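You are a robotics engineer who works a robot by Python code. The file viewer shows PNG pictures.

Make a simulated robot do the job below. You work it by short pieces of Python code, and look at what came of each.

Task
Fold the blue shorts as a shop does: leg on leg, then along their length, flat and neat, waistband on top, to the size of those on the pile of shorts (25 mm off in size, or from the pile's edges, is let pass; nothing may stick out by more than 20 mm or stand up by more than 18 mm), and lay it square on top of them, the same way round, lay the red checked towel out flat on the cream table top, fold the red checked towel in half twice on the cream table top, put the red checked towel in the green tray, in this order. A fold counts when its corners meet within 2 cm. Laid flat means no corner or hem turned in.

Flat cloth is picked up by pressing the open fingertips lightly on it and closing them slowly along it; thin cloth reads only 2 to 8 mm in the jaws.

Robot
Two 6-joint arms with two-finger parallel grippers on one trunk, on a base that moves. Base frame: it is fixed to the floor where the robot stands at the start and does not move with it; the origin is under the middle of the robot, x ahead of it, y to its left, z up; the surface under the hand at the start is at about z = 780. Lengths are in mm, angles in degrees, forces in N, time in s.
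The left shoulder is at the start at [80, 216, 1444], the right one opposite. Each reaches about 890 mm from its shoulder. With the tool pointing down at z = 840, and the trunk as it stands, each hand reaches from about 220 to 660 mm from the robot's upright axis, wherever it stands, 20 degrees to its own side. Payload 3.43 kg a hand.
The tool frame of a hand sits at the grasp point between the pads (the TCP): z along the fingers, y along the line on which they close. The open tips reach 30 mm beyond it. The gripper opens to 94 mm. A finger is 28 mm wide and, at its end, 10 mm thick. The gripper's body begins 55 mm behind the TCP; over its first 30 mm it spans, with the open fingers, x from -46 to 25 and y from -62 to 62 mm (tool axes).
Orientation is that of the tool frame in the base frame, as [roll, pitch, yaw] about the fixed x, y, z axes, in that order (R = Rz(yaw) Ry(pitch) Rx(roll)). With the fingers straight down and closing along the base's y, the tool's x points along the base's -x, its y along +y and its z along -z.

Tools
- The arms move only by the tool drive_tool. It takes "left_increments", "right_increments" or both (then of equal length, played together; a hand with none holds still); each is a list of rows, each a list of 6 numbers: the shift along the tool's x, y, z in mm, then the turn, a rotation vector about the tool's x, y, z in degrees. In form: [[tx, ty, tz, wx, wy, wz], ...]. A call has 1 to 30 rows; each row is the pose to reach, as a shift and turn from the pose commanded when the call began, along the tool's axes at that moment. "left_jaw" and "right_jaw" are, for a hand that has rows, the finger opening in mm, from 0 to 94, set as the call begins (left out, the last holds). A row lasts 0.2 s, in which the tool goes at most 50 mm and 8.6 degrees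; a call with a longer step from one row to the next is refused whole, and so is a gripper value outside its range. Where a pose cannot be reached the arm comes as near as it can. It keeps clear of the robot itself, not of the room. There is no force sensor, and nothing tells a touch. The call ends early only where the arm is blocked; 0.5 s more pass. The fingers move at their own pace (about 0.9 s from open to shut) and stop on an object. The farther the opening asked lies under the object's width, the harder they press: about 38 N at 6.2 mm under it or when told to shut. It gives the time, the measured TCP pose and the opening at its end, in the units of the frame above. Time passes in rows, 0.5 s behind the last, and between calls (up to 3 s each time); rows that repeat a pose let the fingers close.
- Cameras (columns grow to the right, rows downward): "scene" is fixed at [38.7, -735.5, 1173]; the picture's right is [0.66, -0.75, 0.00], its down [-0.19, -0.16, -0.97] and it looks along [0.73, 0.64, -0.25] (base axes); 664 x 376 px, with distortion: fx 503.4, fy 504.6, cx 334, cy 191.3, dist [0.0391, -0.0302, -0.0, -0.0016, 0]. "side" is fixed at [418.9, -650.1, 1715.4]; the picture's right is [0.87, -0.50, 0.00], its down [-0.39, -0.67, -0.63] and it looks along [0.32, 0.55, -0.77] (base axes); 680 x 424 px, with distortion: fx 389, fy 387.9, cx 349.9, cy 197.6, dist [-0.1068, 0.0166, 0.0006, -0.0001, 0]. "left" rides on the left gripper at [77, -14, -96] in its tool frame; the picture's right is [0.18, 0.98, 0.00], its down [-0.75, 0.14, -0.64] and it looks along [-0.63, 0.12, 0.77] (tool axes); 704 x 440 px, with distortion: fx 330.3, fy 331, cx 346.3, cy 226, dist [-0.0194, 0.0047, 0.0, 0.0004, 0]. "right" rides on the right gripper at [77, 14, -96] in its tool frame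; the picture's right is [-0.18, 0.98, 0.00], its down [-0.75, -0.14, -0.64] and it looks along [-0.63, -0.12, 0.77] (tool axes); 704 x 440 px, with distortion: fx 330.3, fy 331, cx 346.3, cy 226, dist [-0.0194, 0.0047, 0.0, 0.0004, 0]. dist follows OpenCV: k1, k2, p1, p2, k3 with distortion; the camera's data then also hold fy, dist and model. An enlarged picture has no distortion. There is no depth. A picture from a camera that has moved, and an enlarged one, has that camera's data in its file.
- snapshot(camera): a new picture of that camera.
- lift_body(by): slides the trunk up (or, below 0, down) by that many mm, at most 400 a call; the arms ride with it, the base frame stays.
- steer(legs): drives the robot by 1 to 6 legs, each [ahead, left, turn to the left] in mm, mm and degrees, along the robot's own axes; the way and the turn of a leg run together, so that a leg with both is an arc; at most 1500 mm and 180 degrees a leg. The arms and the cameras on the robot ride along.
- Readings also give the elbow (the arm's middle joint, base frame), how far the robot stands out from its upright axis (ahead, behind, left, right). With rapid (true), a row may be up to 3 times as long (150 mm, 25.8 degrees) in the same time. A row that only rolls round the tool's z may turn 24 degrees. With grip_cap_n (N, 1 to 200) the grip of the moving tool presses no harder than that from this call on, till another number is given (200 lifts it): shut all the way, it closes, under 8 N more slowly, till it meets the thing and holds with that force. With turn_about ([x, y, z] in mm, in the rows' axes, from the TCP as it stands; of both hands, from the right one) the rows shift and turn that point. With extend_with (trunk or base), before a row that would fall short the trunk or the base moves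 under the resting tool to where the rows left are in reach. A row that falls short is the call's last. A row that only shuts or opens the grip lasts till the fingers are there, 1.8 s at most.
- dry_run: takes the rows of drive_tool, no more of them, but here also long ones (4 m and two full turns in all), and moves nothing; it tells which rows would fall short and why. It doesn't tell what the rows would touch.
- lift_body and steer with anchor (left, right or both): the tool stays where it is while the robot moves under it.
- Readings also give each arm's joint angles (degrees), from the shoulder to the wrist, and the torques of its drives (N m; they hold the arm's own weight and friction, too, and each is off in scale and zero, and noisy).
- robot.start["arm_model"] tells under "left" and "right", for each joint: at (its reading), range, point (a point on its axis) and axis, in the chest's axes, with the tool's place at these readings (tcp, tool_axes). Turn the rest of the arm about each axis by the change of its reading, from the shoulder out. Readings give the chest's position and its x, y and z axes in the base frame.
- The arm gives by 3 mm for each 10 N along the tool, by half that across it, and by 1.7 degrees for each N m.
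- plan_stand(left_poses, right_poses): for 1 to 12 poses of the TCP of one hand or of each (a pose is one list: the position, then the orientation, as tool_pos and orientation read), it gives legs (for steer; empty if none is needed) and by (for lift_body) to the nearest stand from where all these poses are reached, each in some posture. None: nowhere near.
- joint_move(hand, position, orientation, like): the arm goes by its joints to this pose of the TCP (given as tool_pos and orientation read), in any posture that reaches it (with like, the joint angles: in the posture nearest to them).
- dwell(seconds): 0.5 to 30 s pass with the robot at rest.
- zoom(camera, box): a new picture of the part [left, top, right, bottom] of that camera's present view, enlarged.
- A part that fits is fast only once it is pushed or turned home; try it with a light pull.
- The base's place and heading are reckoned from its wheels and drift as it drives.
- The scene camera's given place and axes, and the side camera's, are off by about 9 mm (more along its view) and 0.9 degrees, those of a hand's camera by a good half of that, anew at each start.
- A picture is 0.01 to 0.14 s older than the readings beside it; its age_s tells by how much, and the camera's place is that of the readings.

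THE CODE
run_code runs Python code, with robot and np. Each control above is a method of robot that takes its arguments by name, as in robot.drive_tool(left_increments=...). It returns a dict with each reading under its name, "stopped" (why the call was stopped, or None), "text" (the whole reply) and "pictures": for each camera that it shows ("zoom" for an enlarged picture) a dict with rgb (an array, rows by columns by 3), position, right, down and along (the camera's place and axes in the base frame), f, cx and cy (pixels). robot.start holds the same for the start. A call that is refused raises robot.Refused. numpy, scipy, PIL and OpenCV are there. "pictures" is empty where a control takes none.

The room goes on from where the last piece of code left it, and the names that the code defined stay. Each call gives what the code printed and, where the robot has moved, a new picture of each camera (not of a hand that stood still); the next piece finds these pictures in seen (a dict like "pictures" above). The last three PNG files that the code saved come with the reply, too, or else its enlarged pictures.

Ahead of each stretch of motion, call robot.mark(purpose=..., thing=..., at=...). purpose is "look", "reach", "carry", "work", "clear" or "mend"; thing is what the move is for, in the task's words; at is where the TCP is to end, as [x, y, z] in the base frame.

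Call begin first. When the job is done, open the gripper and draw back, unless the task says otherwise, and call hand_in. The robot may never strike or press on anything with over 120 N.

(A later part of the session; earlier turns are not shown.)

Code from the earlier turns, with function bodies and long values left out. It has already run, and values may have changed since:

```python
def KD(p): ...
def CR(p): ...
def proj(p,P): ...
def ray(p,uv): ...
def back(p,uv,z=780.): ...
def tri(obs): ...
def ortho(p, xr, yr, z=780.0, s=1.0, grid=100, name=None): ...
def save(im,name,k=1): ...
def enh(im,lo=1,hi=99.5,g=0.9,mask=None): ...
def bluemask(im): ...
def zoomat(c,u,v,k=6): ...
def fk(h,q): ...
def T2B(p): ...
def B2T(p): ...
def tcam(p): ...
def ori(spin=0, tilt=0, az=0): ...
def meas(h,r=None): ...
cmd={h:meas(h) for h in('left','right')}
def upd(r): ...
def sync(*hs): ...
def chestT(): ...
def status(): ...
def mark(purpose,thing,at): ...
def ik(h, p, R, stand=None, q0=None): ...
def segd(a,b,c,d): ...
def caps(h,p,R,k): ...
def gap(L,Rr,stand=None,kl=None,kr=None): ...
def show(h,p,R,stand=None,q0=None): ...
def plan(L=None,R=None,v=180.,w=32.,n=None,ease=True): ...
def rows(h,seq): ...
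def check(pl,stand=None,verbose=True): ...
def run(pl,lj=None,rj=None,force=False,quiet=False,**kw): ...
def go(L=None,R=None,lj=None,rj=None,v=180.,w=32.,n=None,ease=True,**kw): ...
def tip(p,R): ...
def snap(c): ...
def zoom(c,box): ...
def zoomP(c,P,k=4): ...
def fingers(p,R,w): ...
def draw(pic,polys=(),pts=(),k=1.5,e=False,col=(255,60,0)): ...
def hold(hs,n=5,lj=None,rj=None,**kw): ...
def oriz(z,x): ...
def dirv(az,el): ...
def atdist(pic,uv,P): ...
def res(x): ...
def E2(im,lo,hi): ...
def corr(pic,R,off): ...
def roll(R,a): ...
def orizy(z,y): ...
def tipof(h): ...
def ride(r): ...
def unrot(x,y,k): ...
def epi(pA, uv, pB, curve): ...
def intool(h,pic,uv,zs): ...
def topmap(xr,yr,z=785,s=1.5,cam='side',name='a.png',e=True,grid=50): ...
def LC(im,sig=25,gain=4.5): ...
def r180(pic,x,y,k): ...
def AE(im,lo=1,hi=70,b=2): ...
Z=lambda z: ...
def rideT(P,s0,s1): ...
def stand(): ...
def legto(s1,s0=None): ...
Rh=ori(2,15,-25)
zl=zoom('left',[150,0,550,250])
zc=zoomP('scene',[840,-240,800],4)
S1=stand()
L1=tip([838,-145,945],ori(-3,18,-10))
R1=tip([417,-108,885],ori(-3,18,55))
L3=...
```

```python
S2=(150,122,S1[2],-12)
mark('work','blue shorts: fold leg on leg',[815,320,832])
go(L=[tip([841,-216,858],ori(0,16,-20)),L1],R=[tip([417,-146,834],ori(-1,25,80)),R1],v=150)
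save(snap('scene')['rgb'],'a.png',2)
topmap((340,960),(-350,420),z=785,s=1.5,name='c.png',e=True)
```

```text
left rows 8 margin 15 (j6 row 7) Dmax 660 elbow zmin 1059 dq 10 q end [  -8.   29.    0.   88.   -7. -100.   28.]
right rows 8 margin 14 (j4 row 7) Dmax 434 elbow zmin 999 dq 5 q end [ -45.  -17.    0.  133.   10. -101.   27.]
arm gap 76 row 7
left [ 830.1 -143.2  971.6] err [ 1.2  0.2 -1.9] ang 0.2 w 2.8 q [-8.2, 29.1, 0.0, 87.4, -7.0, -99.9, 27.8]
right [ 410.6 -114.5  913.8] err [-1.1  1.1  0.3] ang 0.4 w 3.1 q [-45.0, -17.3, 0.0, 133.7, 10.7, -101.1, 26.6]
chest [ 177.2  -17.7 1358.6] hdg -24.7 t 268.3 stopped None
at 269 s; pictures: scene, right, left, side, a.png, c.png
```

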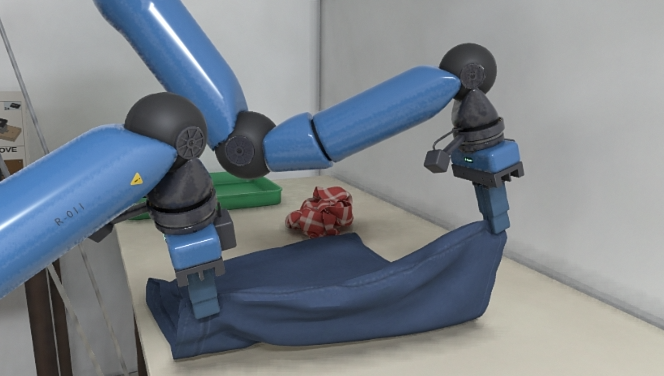

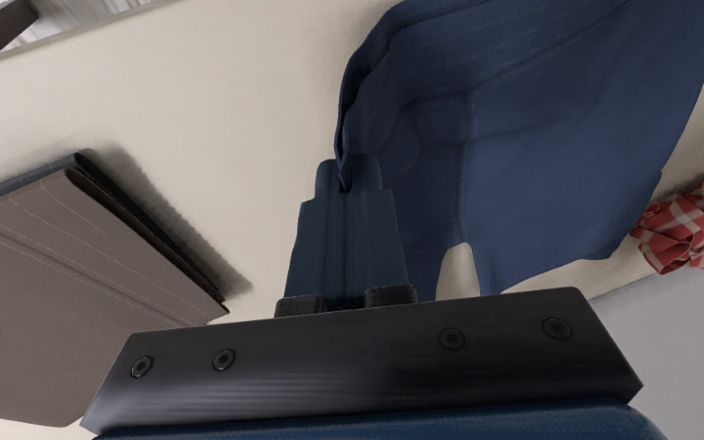

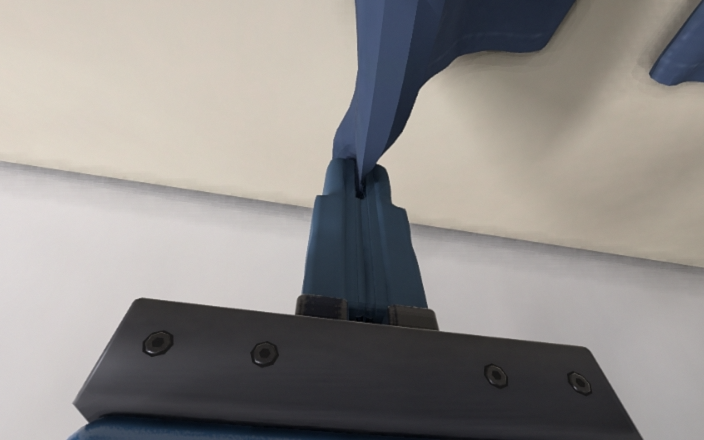

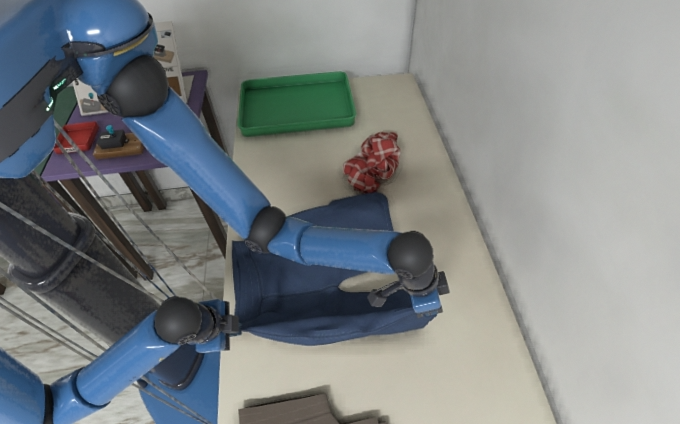

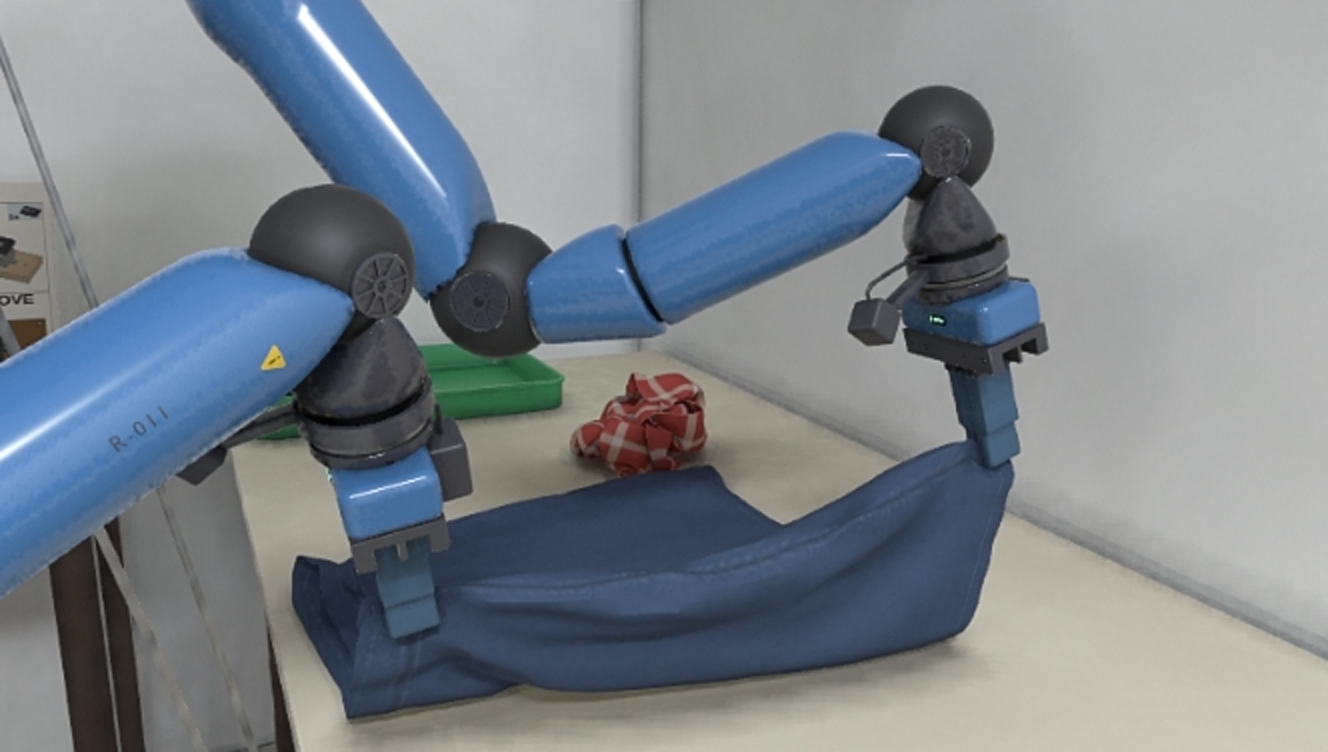

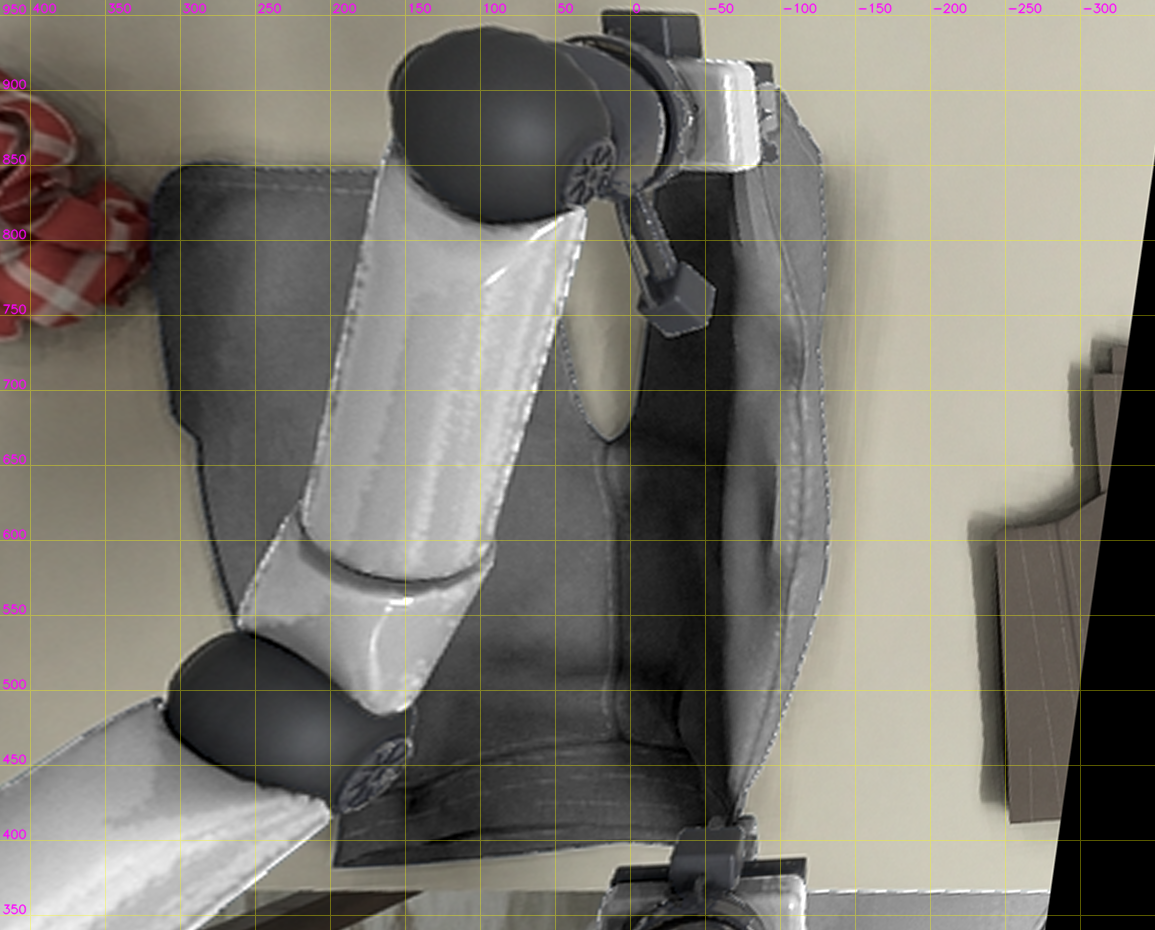

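```python
r=ride(robot.steer(legs=[legto(S2)]));status()
print(tipof('left'),tipof('right'))
save(snap('scene')['rgb'],'a.png',2)
topmap((340,960),(-200,420),z=785,s=1.5,name='c.png',e=True)
```

```text
left [816.5 144.7 972.9] err [0.7 0.4 0.2] ang 0.3 w 2.8 q [-8.2, 29.1, 0.0, 87.3, -6.9, -99.8, 27.7]
right [401.   80.5 913.7] err [-1.6  0.   1.1] ang 0.2 w 3.1 q [-45.3, -17.2, 0.0, 133.7, 10.3, -101.2, 26.8]
chest [ 152.2  125.6 1357.5] hdg -12.1 t 271.0 stopped None
[825.  144.7 944.1] [406.1  88.9 884.1]
at 272 s; pictures: scene, right, left, side, a.png, c.png
```

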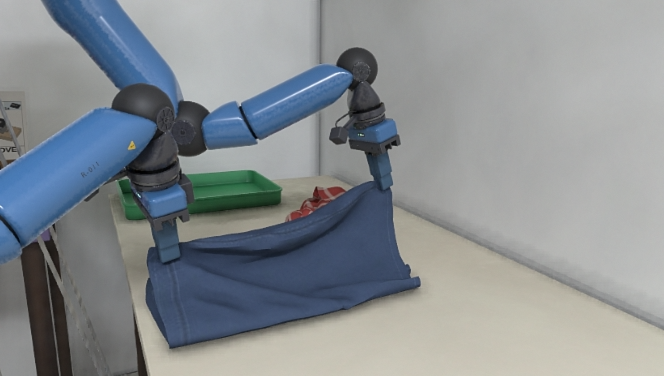

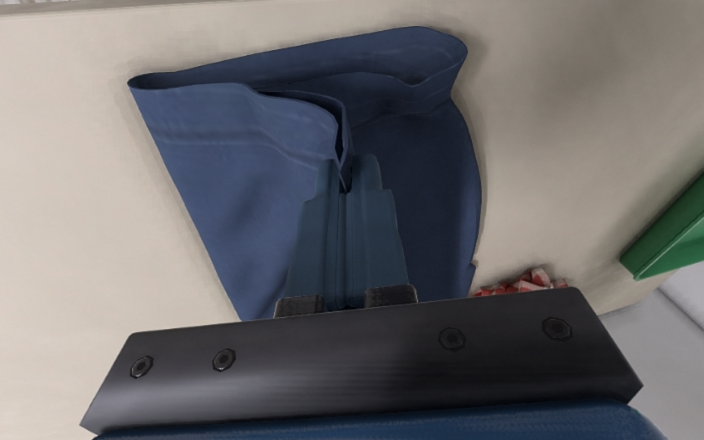

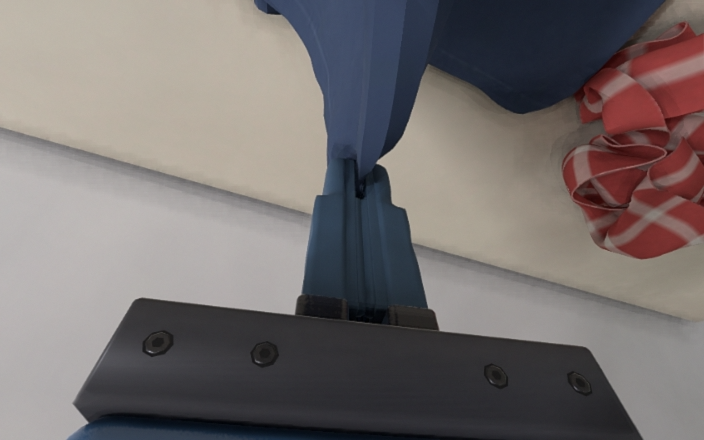

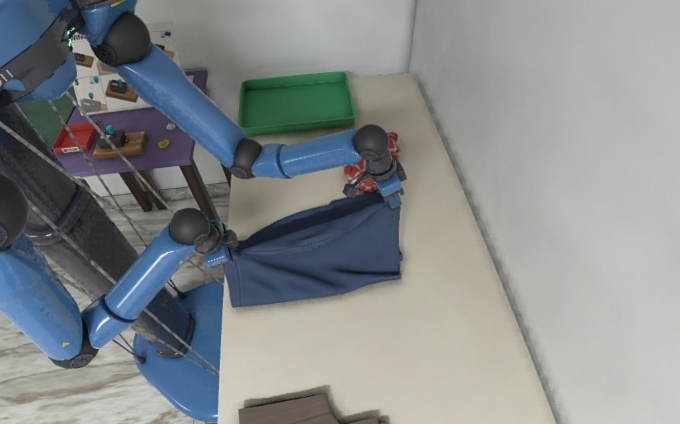

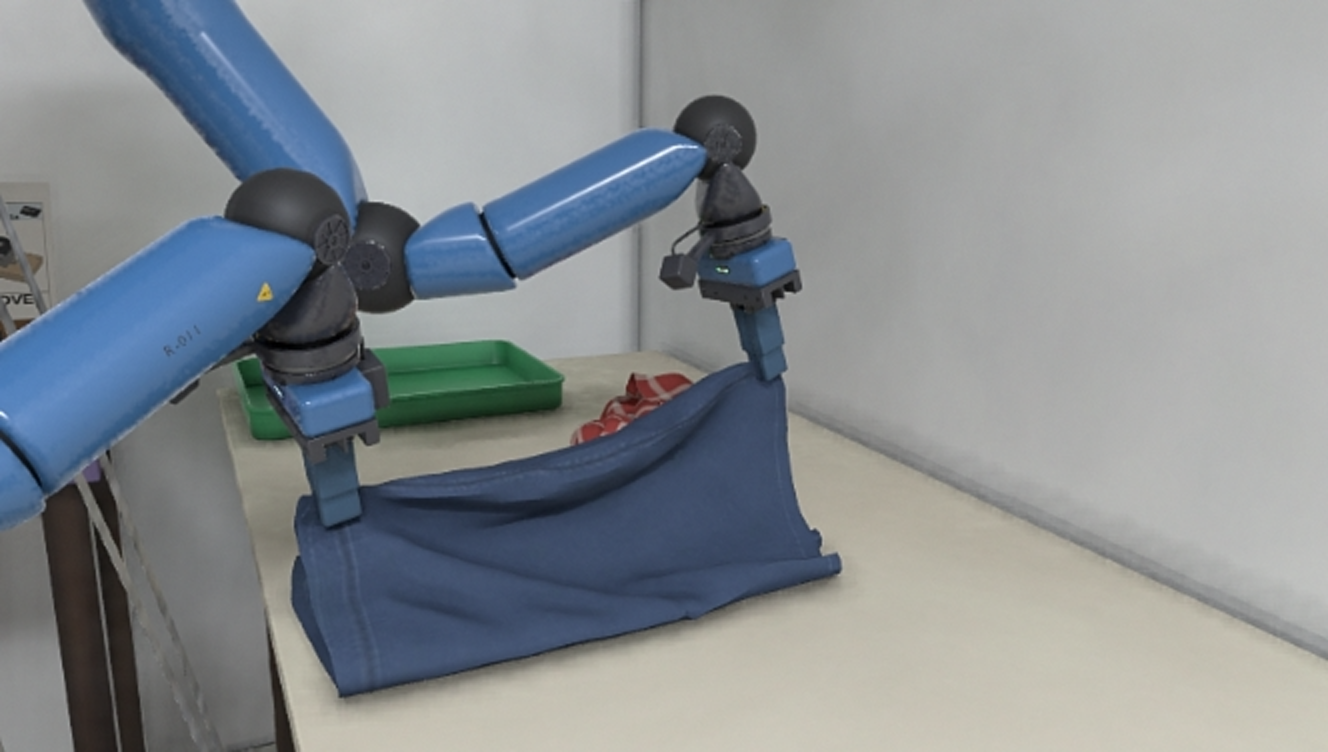

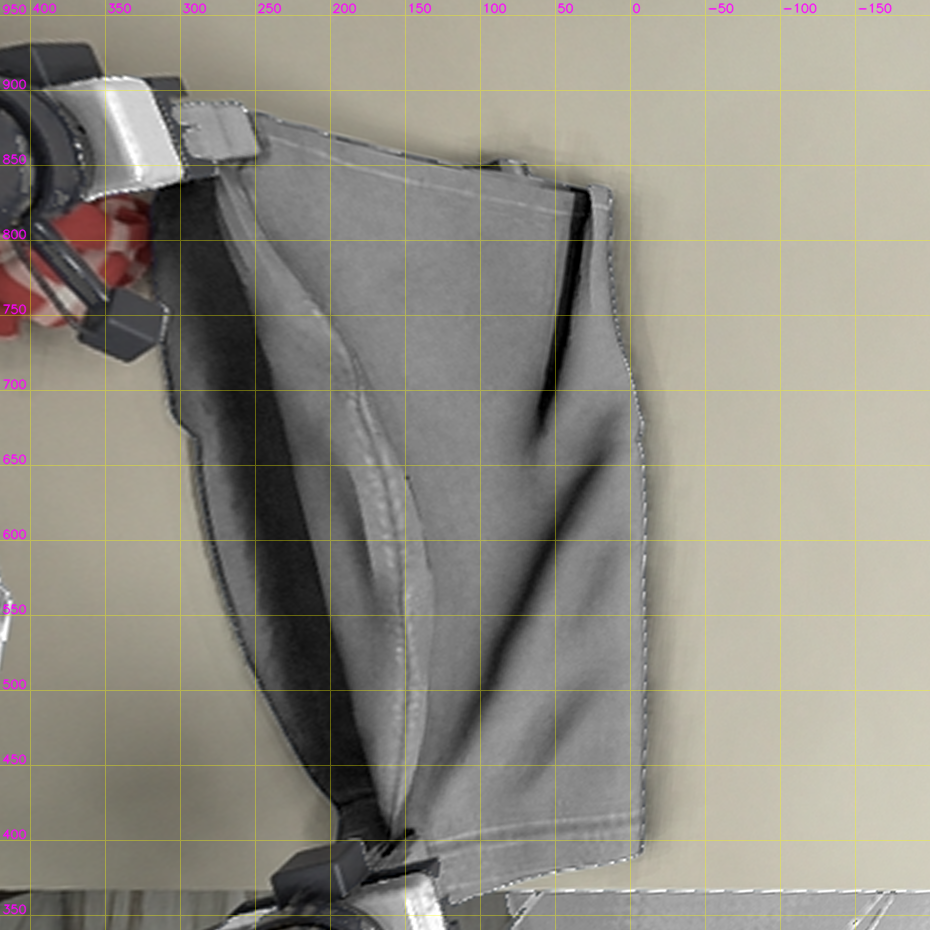

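```python
go(L=[tip([824,225,892],ori(8,24,-45)),tip([824,280,835],ori(8,28,-68))],R=[tip([406,138,858],ori(8,10,20)),tip([405,172,826],ori(8,10,-30))],v=130)
save(snap('scene')['rgb'],'a.png',2)
topmap((340,960),(-100,420),z=790,s=1.6,name='c.png',e=True)
```

```text
left rows 9 margin 16 (j6 row 0) Dmax 600 elbow zmin 1036 dq 5 q end [ 19.  26.   0.  70.  27. -88.   2.]
right rows 9 margin 8 (j6 row 8) Dmax 460 elbow zmin 994 dq 5 q end [ -70.   -0.    0.  108.  -10. -107.   47.]
arm gap 49 row 8
left [816.4 235.9 915.5] err [ -2.3 -57.2  54. ] ang 10.5 w 2.8 q [9.7, 21.9, 0.0, 86.8, 16.3, -91.0, 13.3]
right [401.5 127.2 893.3] err [  1.  -47.4  37.8] ang 10.7 w 3.1 q [-61.3, -9.4, 0.0, 124.6, -3.0, -105.1, 39.6]
chest [ 152.4  122.3 1357.6] hdg -12.1 t 273.1 stopped None
at 274 s; pictures: scene, right, left, side, a.png, c.png
```

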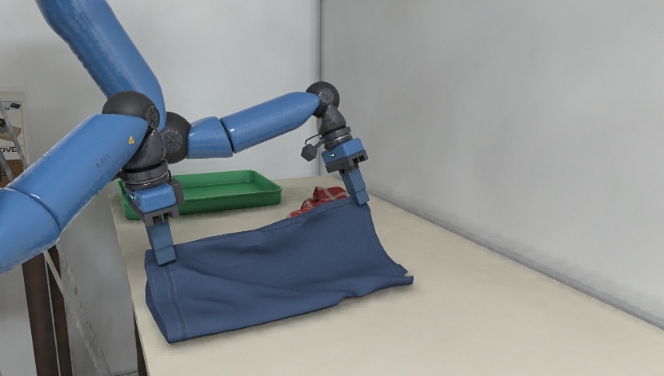

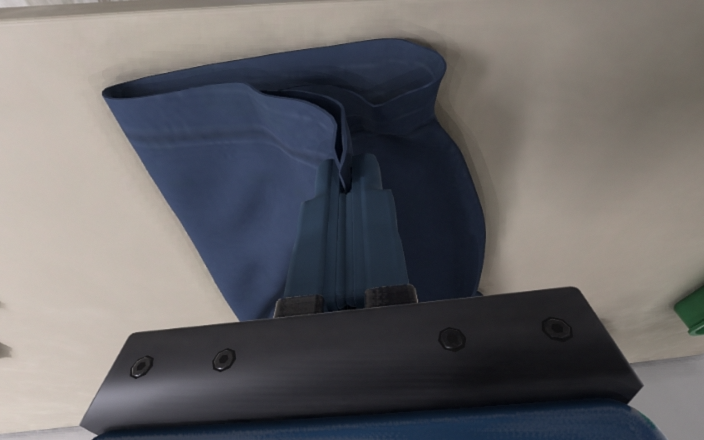

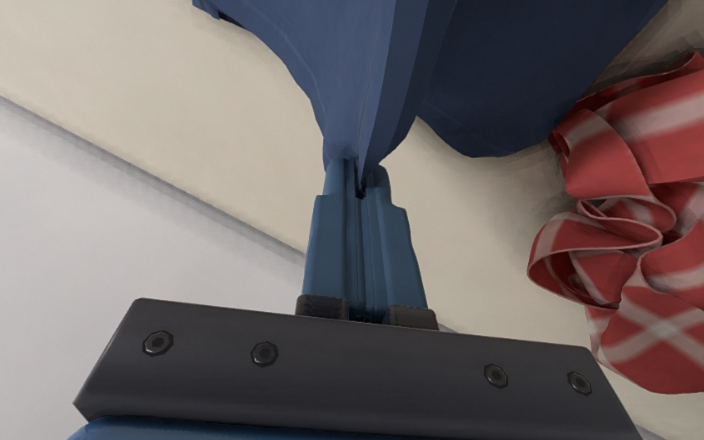

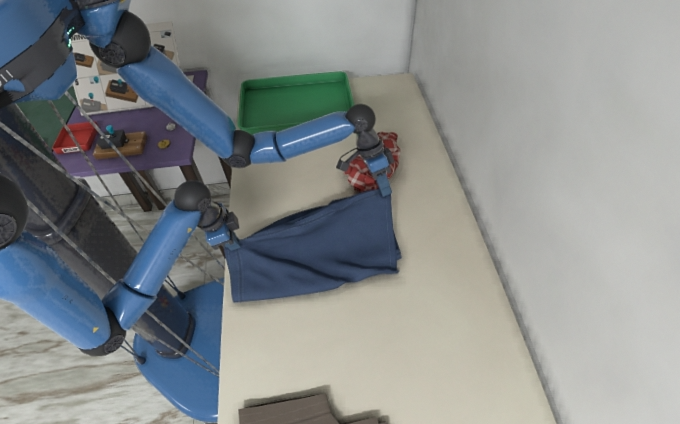

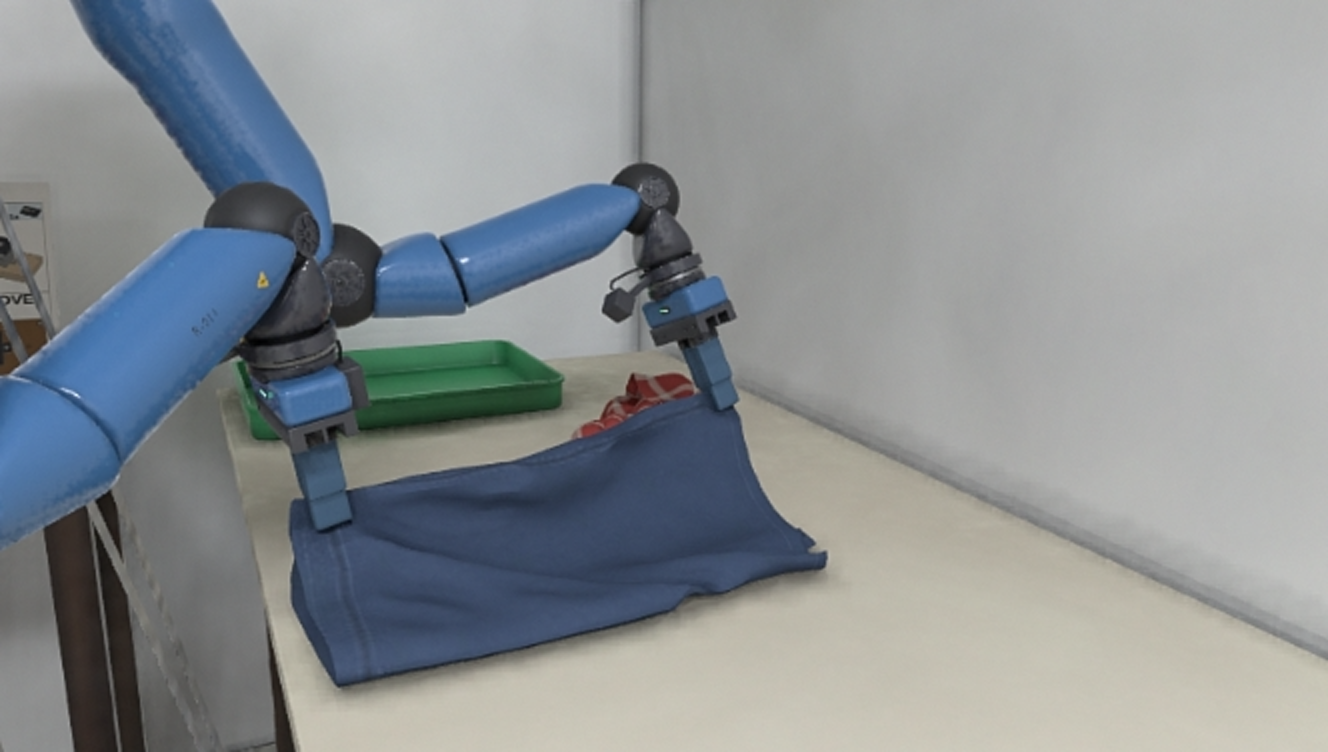

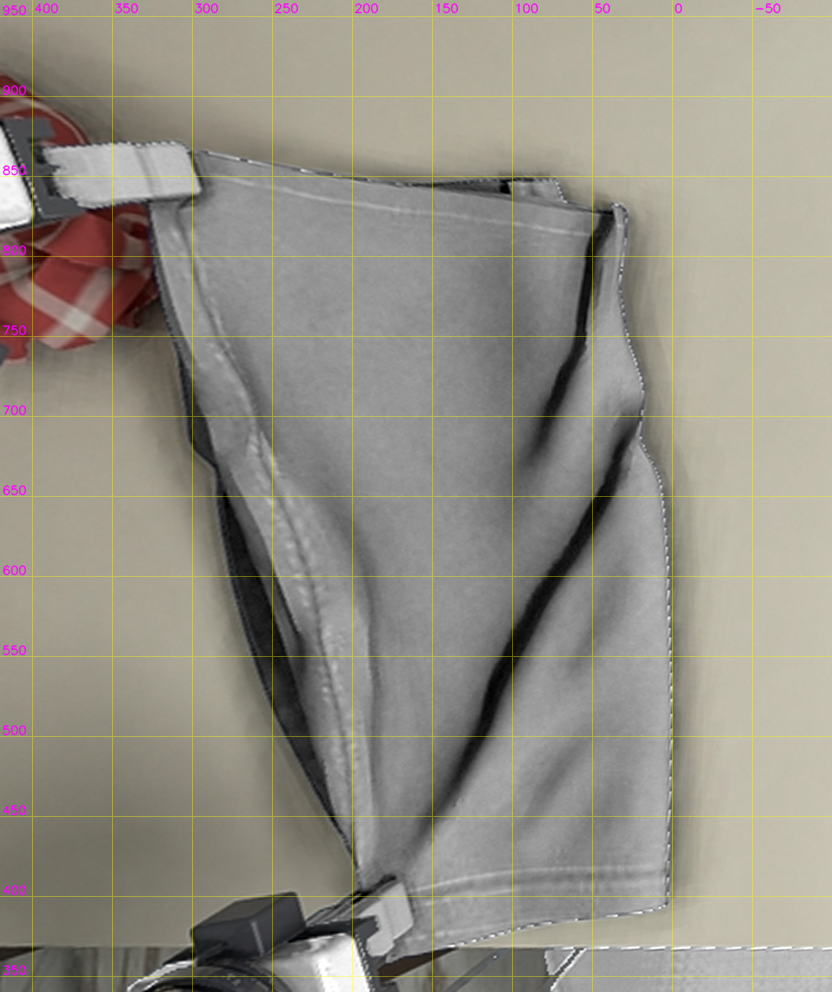

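```python
def run(pl,lj=None,rj=None,force=False,quiet=False,**kw):
    ok=check(pl,verbose=not quiet)
    if not ok and not force: raise RuntimeError('plan fails check')
    N=len(next(iter(pl.values())))
    for i in range(0,N,30):
        a={h+'_increments':rows(h,pl[h][i:i+30]) for h in pl}
        d=robot.dry_run(**a)
        if ('short' in d['text'] or 'out of reach' in d['text']) and not force and not dryok(d['text']):
            print(d['text']);raise RuntimeError('dry run fails')
        if i==0:
            if lj is not None:a['left_jaw']=float(lj)
            if rj is not None:a['right_jaw']=float(rj)
        r=upd(robot.drive_tool(**a,**kw))
        for h in pl: cmd[h]=pl[h][i:i+30][-1]
        if r['stopped'] or 'out of reach' in r['text']:
            print('STOPPED',r['stopped'],[l for l in r['text'].split('\n') if 'reach' in l]);status();sync();raise RuntimeError('stopped')
    if not quiet: status()
    return r
sync()
pl=plan(L=[tip([824,280,835],ori(8,28,-68))],R=[tip([405,172,826],ori(8,10,-30))])
print(robot.dry_run(**{h+'_increments':rows(h,pl[h]) for h in pl})['text'])
pl=plan(L=[tip([824,230,885],ori(8,24,-45))])
print(robot.dry_run(**{h+'_increments':rows(h,pl[h]) for h in pl})['text'])
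S3=(108,150,1357.6,-12)
L3=tip([824,312,803],ori(8,28,-62));R3=tip([405,190,803],ori(8,8,-60))
show('left',*L3,stand=S3);show('right',*R3,stand=S3);print(gap(L3,R3,S3),legto(S3))
```

```text
right hand would fall short: row 1, 2, 3, 4 (row 1: the arm would meet the robot's body; short by 12.0 mm and 2.0 degrees; no clear posture reaches the last pose from here; it does with the base -71.0 mm ahead and 71.0 to the left; it does with the tool turned by [26.0, 15.0, 1.0] degrees about the base axes; with extend_with the robot looks for a place from which the rows are in reach)
every row is in reach
left [817. 324. 829.] q [ 19.  34.   0.  51.  27. -75.  -4.] margin 40(j6) D 647 elbow z 1078 OK
right [403. 194. 833.] q [ -62.    5.    0.   98.   -8. -106.   40.] margin 9(j6) D 503 elbow z 1000 OK
56.518131712927044 [-49.2, 17.8, 0.1]
at 274 s; pictures: scene, side
```

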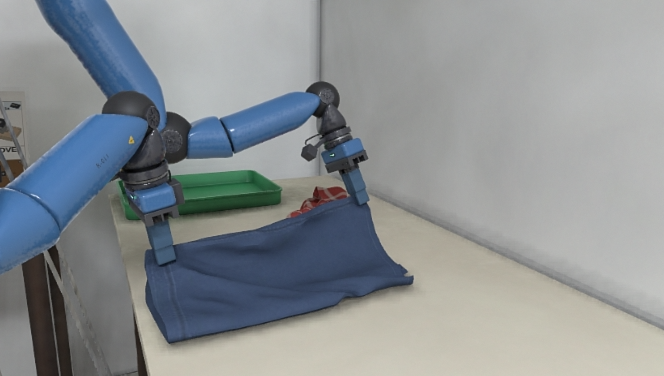

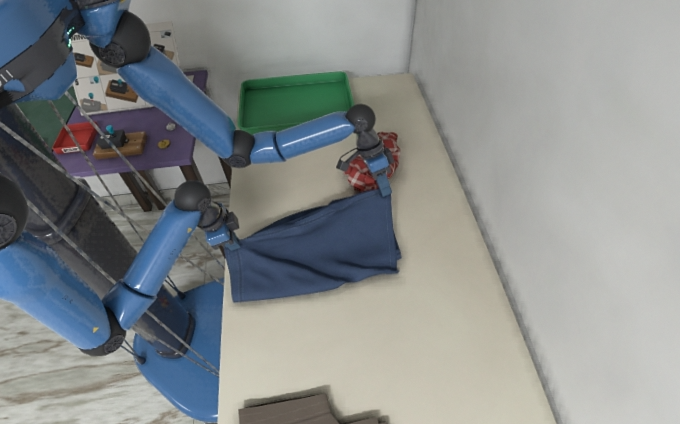

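```python
def dryok(t): return 'every row is in reach' in t
upd(robot.steer(legs=[[-66,70,0]],anchor='both'));status();sync()
go(L=[tip([825,282,836],ori(8,28,-62))],R=[tip([405,172,826],ori(8,9,-55))],v=110)
save(snap('scene')['rgb'],'a.png',2)
topmap((340,960),(-100,420),z=790,s=1.6,name='c.png',e=True)
```

```text
left [816.  234.7 914.4] err [-0.4 -1.2 -1.1] ang 0.1 w 2.8 q [1.2, 32.2, 0.0, 70.2, 13.6, -82.7, 19.6]
right [399.8 125.7 893.6] err [-1.7 -1.4  0.3] ang 0.1 w 3.1 q [-41.2, -11.7, 0.0, 126.6, 0.8, -104.4, 20.8]
chest [ 101.   203.6 1358.3] hdg -12.1 t 276.4 stopped None
left rows 5 margin 34 (j6 row 0) Dmax 633 elbow zmin 1072 dq 3 q end [ 10.  34.   0.  57.  25. -77.   7.]
right rows 5 margin 6 (j6 row 4) Dmax 452 elbow zmin 994 dq 4 q end [ -54.   -2.    0.  110.   -9. -109.   31.]
arm gap 83 row 4
left [818.4 294.5 864. ] err [-0.   0.1  1.5] ang 0.4 w 2.8 q [10.2, 33.1, 0.0, 58.1, 24.6, -77.7, 7.3]
right [404.4 176.3 855.2] err [ 2.1  0.5 -0.4] ang 0.3 w 3.1 q [-54.3, -2.0, 0.0, 110.4, -9.3, -109.4, 30.9]
chest [ 101.8  204.4 1357.5] hdg -12.1 t 278.0 stopped None
at 278 s; pictures: scene, right, left, side, a.png, c.png
```

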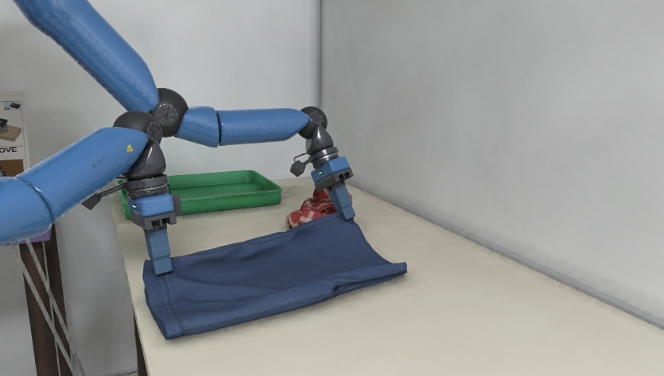

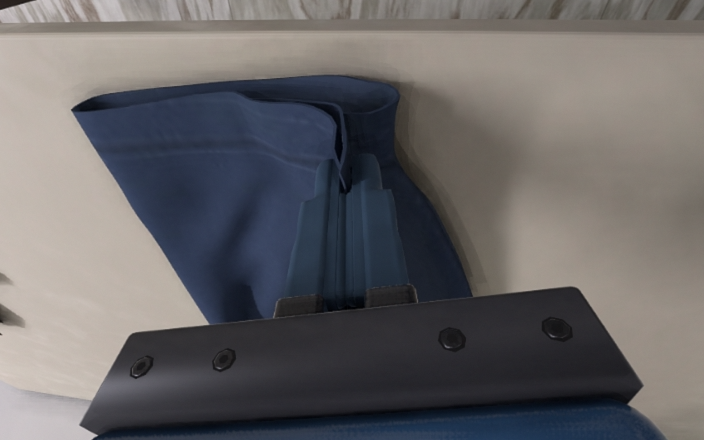

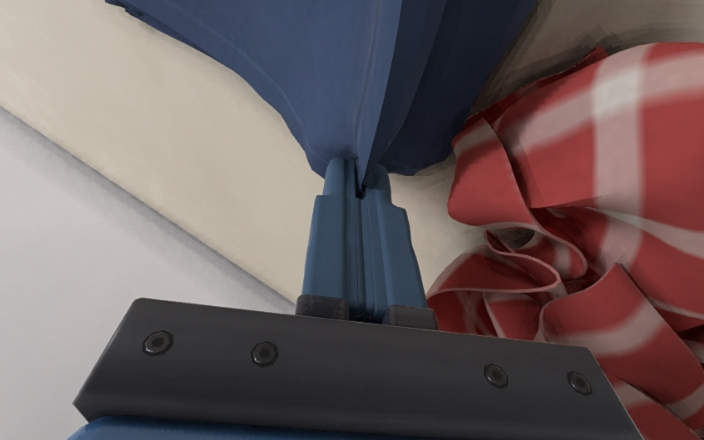

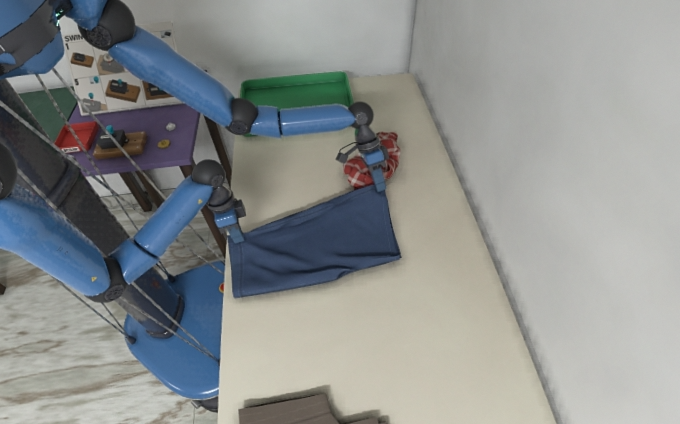

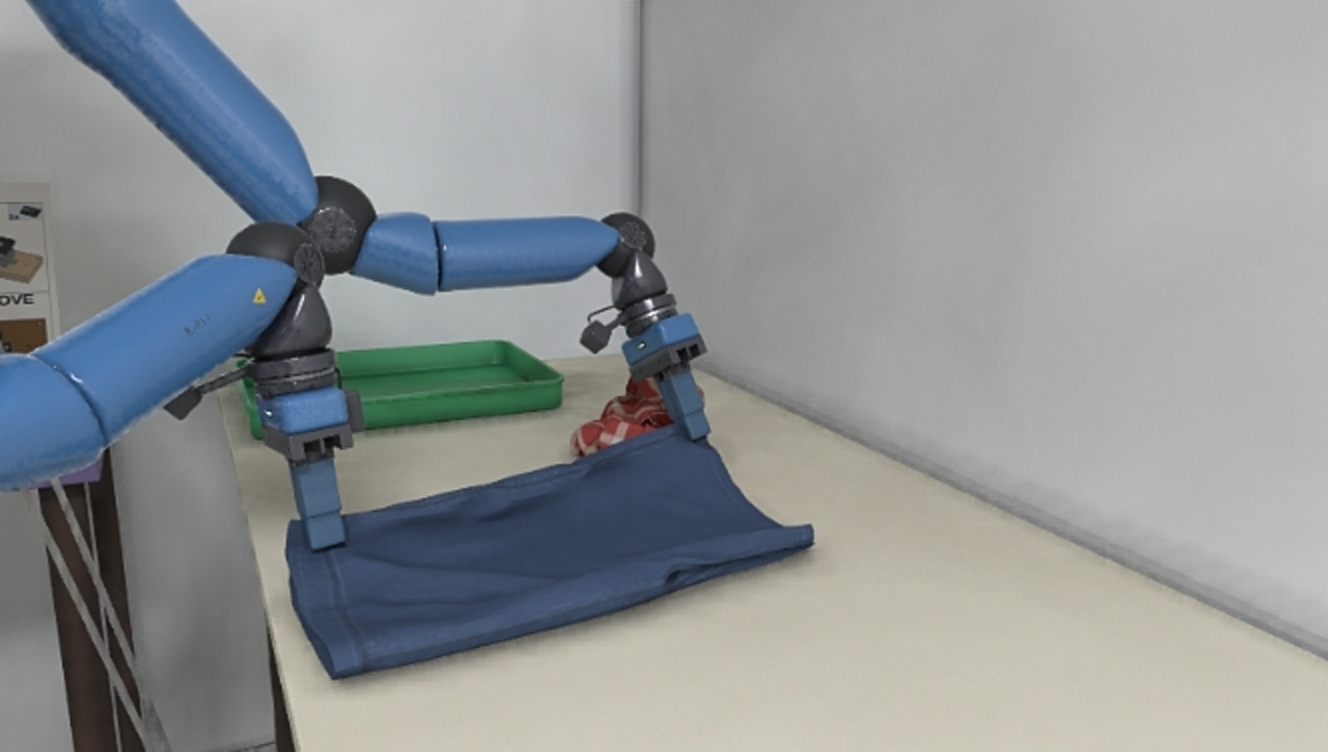

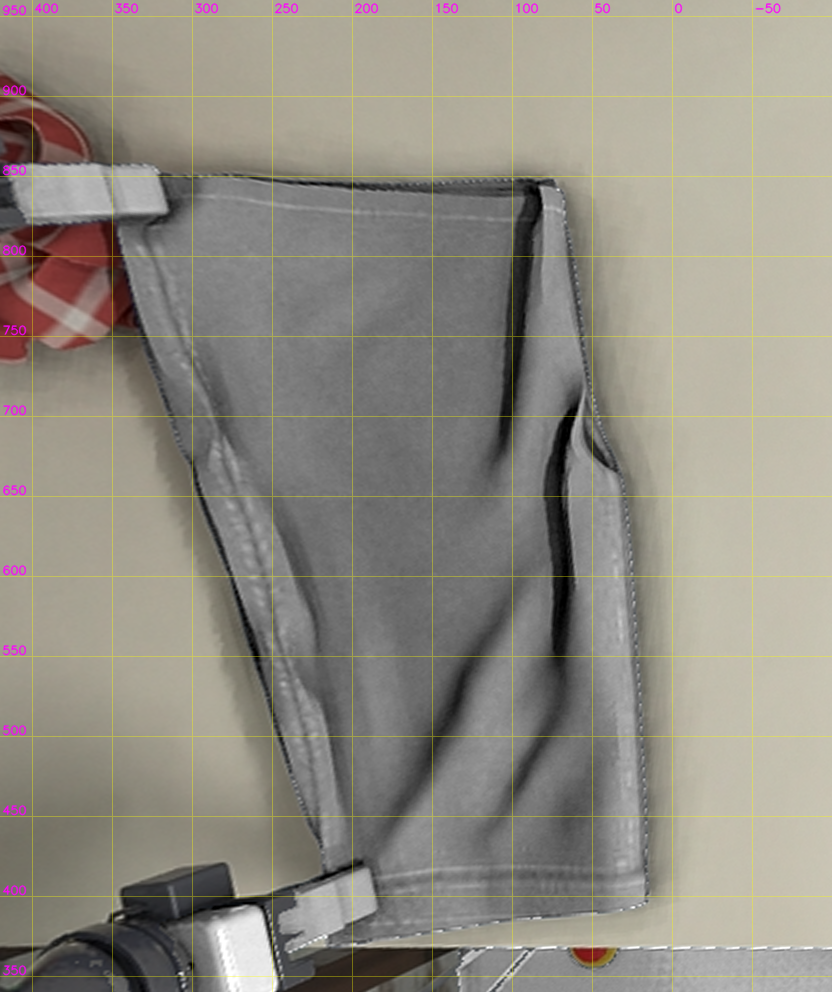

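```python
pr=snap('right');pl_=snap('left')
zr=zoom('right',[200,40,480,215]);zl=zoom('left',[270,60,550,235])
for z in(785,795):
    print(z,'band end',back(pr,(398,97),z),back(pr,(396,152),z),'hem',back(pl_,(440,168),z),back(pl_,(465,125),z),back(pl_,(405,174),z))
print(tipof('left'),tipof('right'))
save(LC(zr['rgb']),'a.png',2);save(zl['rgb'],'b.png',2)
```

```text
785 band end [386.4 193.1 785. ] [417.6 193.9 785. ] hem [830.5 316.9 785. ] [802.5 315.4 785. ] [845.9 301.9 785. ]
795 band end [382. 193. 795.] [411.3 193.7 795. ] hem [823.6 316.3 795. ] [797.4 314.9 795. ] [838.1 302.3 795. ]
[825. 282. 836.] [405. 172. 826.]
at 278 s; pictures: a.png, b.png
```

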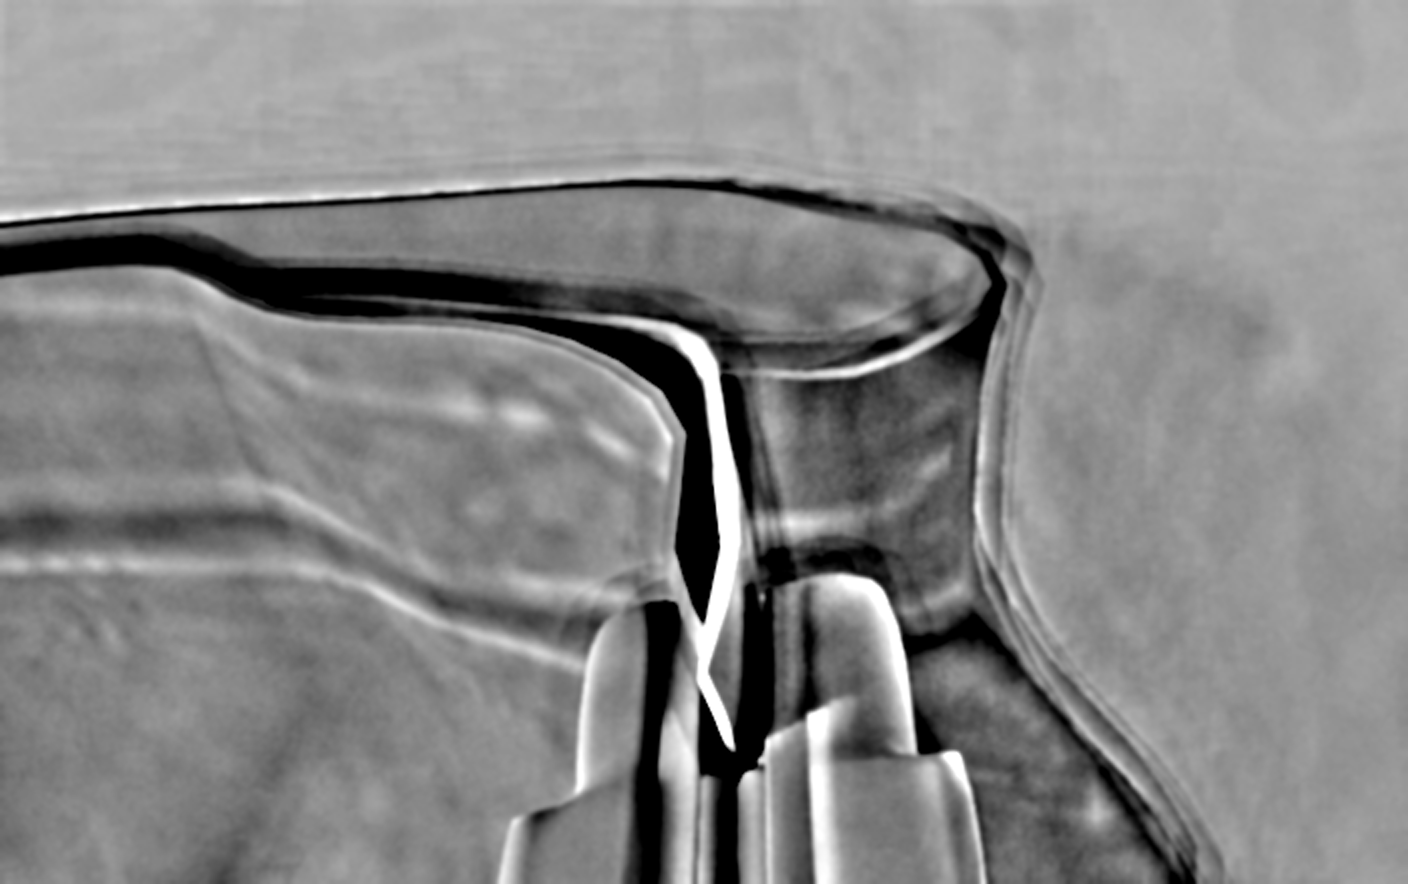

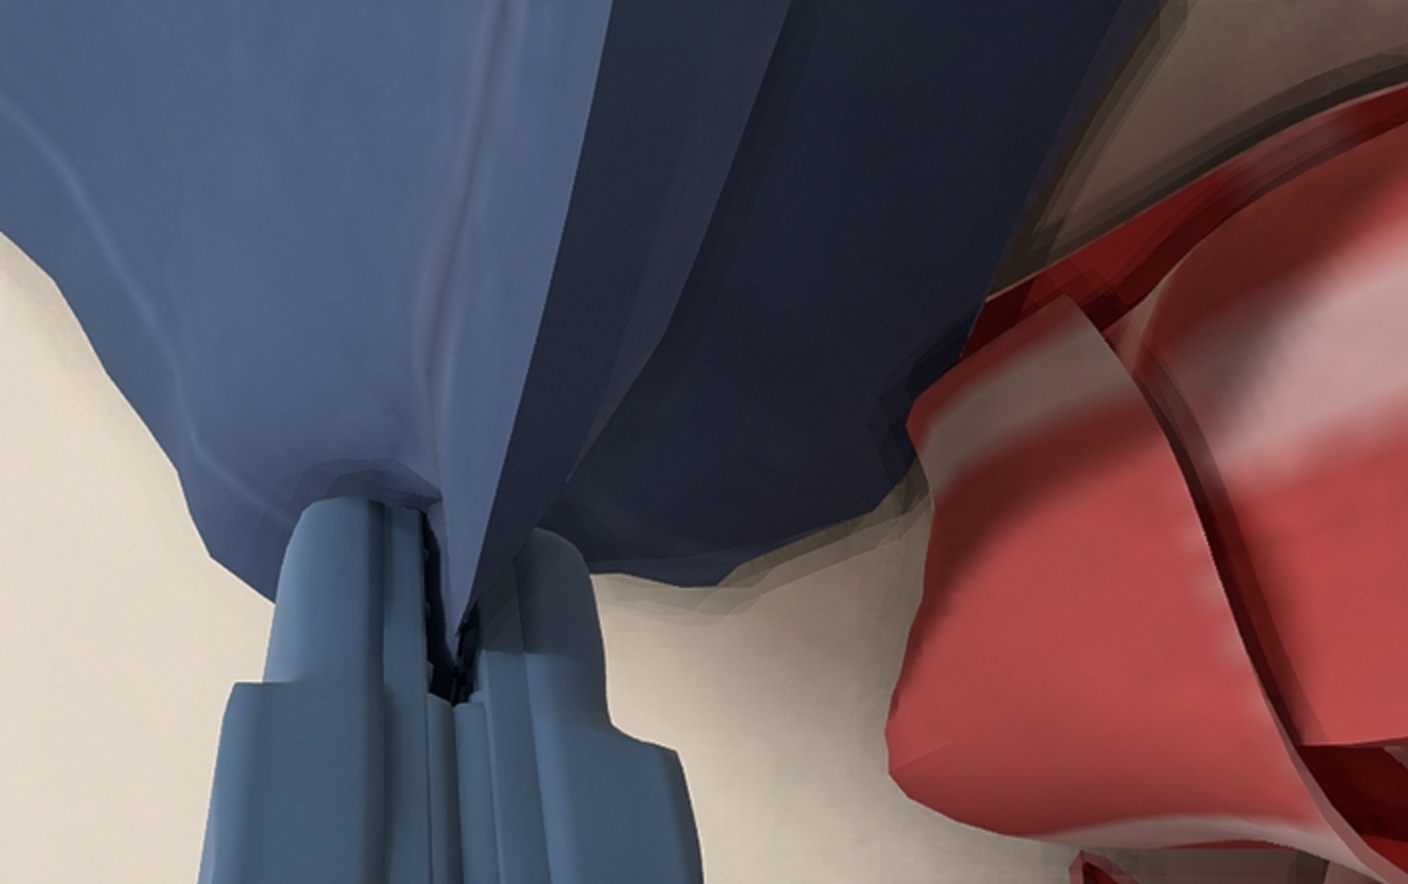

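```python
RL=ori(8,30,-66);RR=ori(6,12,-75)
go(L=[tip([828,297,803],RL)],R=[tip([411,180,806],RR)],v=80)
topmap((340,960),(-100,420),z=790,s=1.6,name='a.png',e=True)
save(snap('scene')['rgb'],'b.png',2)
```

```text
left rows 4 margin 39 (j6 row 0) Dmax 657 elbow zmin 1077 dq 4 q end [ 13.  37.   0.  45.  29. -71.   0.]
right rows 4 margin 6 (j6 row 2) Dmax 486 elbow zmin 994 dq 3 q end [ -56.    2.    0.  102.  -11. -109.   34.]
arm gap 79 row 2
left [822.1 310.6 831.2] err [ 0.2 -0.1  2.2] ang 0.4 w 2.8 q [12.7, 36.3, 0.0, 46.0, 28.4, -71.7, 1.2]
right [409.8 186.7 836.5] err [0.4 0.7 1.2] ang 0.3 w 3.1 q [-55.8, 1.5, 0.0, 102.3, -10.9, -109.3, 34.4]
chest [ 101.6  204.3 1357.5] hdg -12.1 t 279.6 stopped None
at 280 s; pictures: scene, right, left, side, a.png, b.png
```

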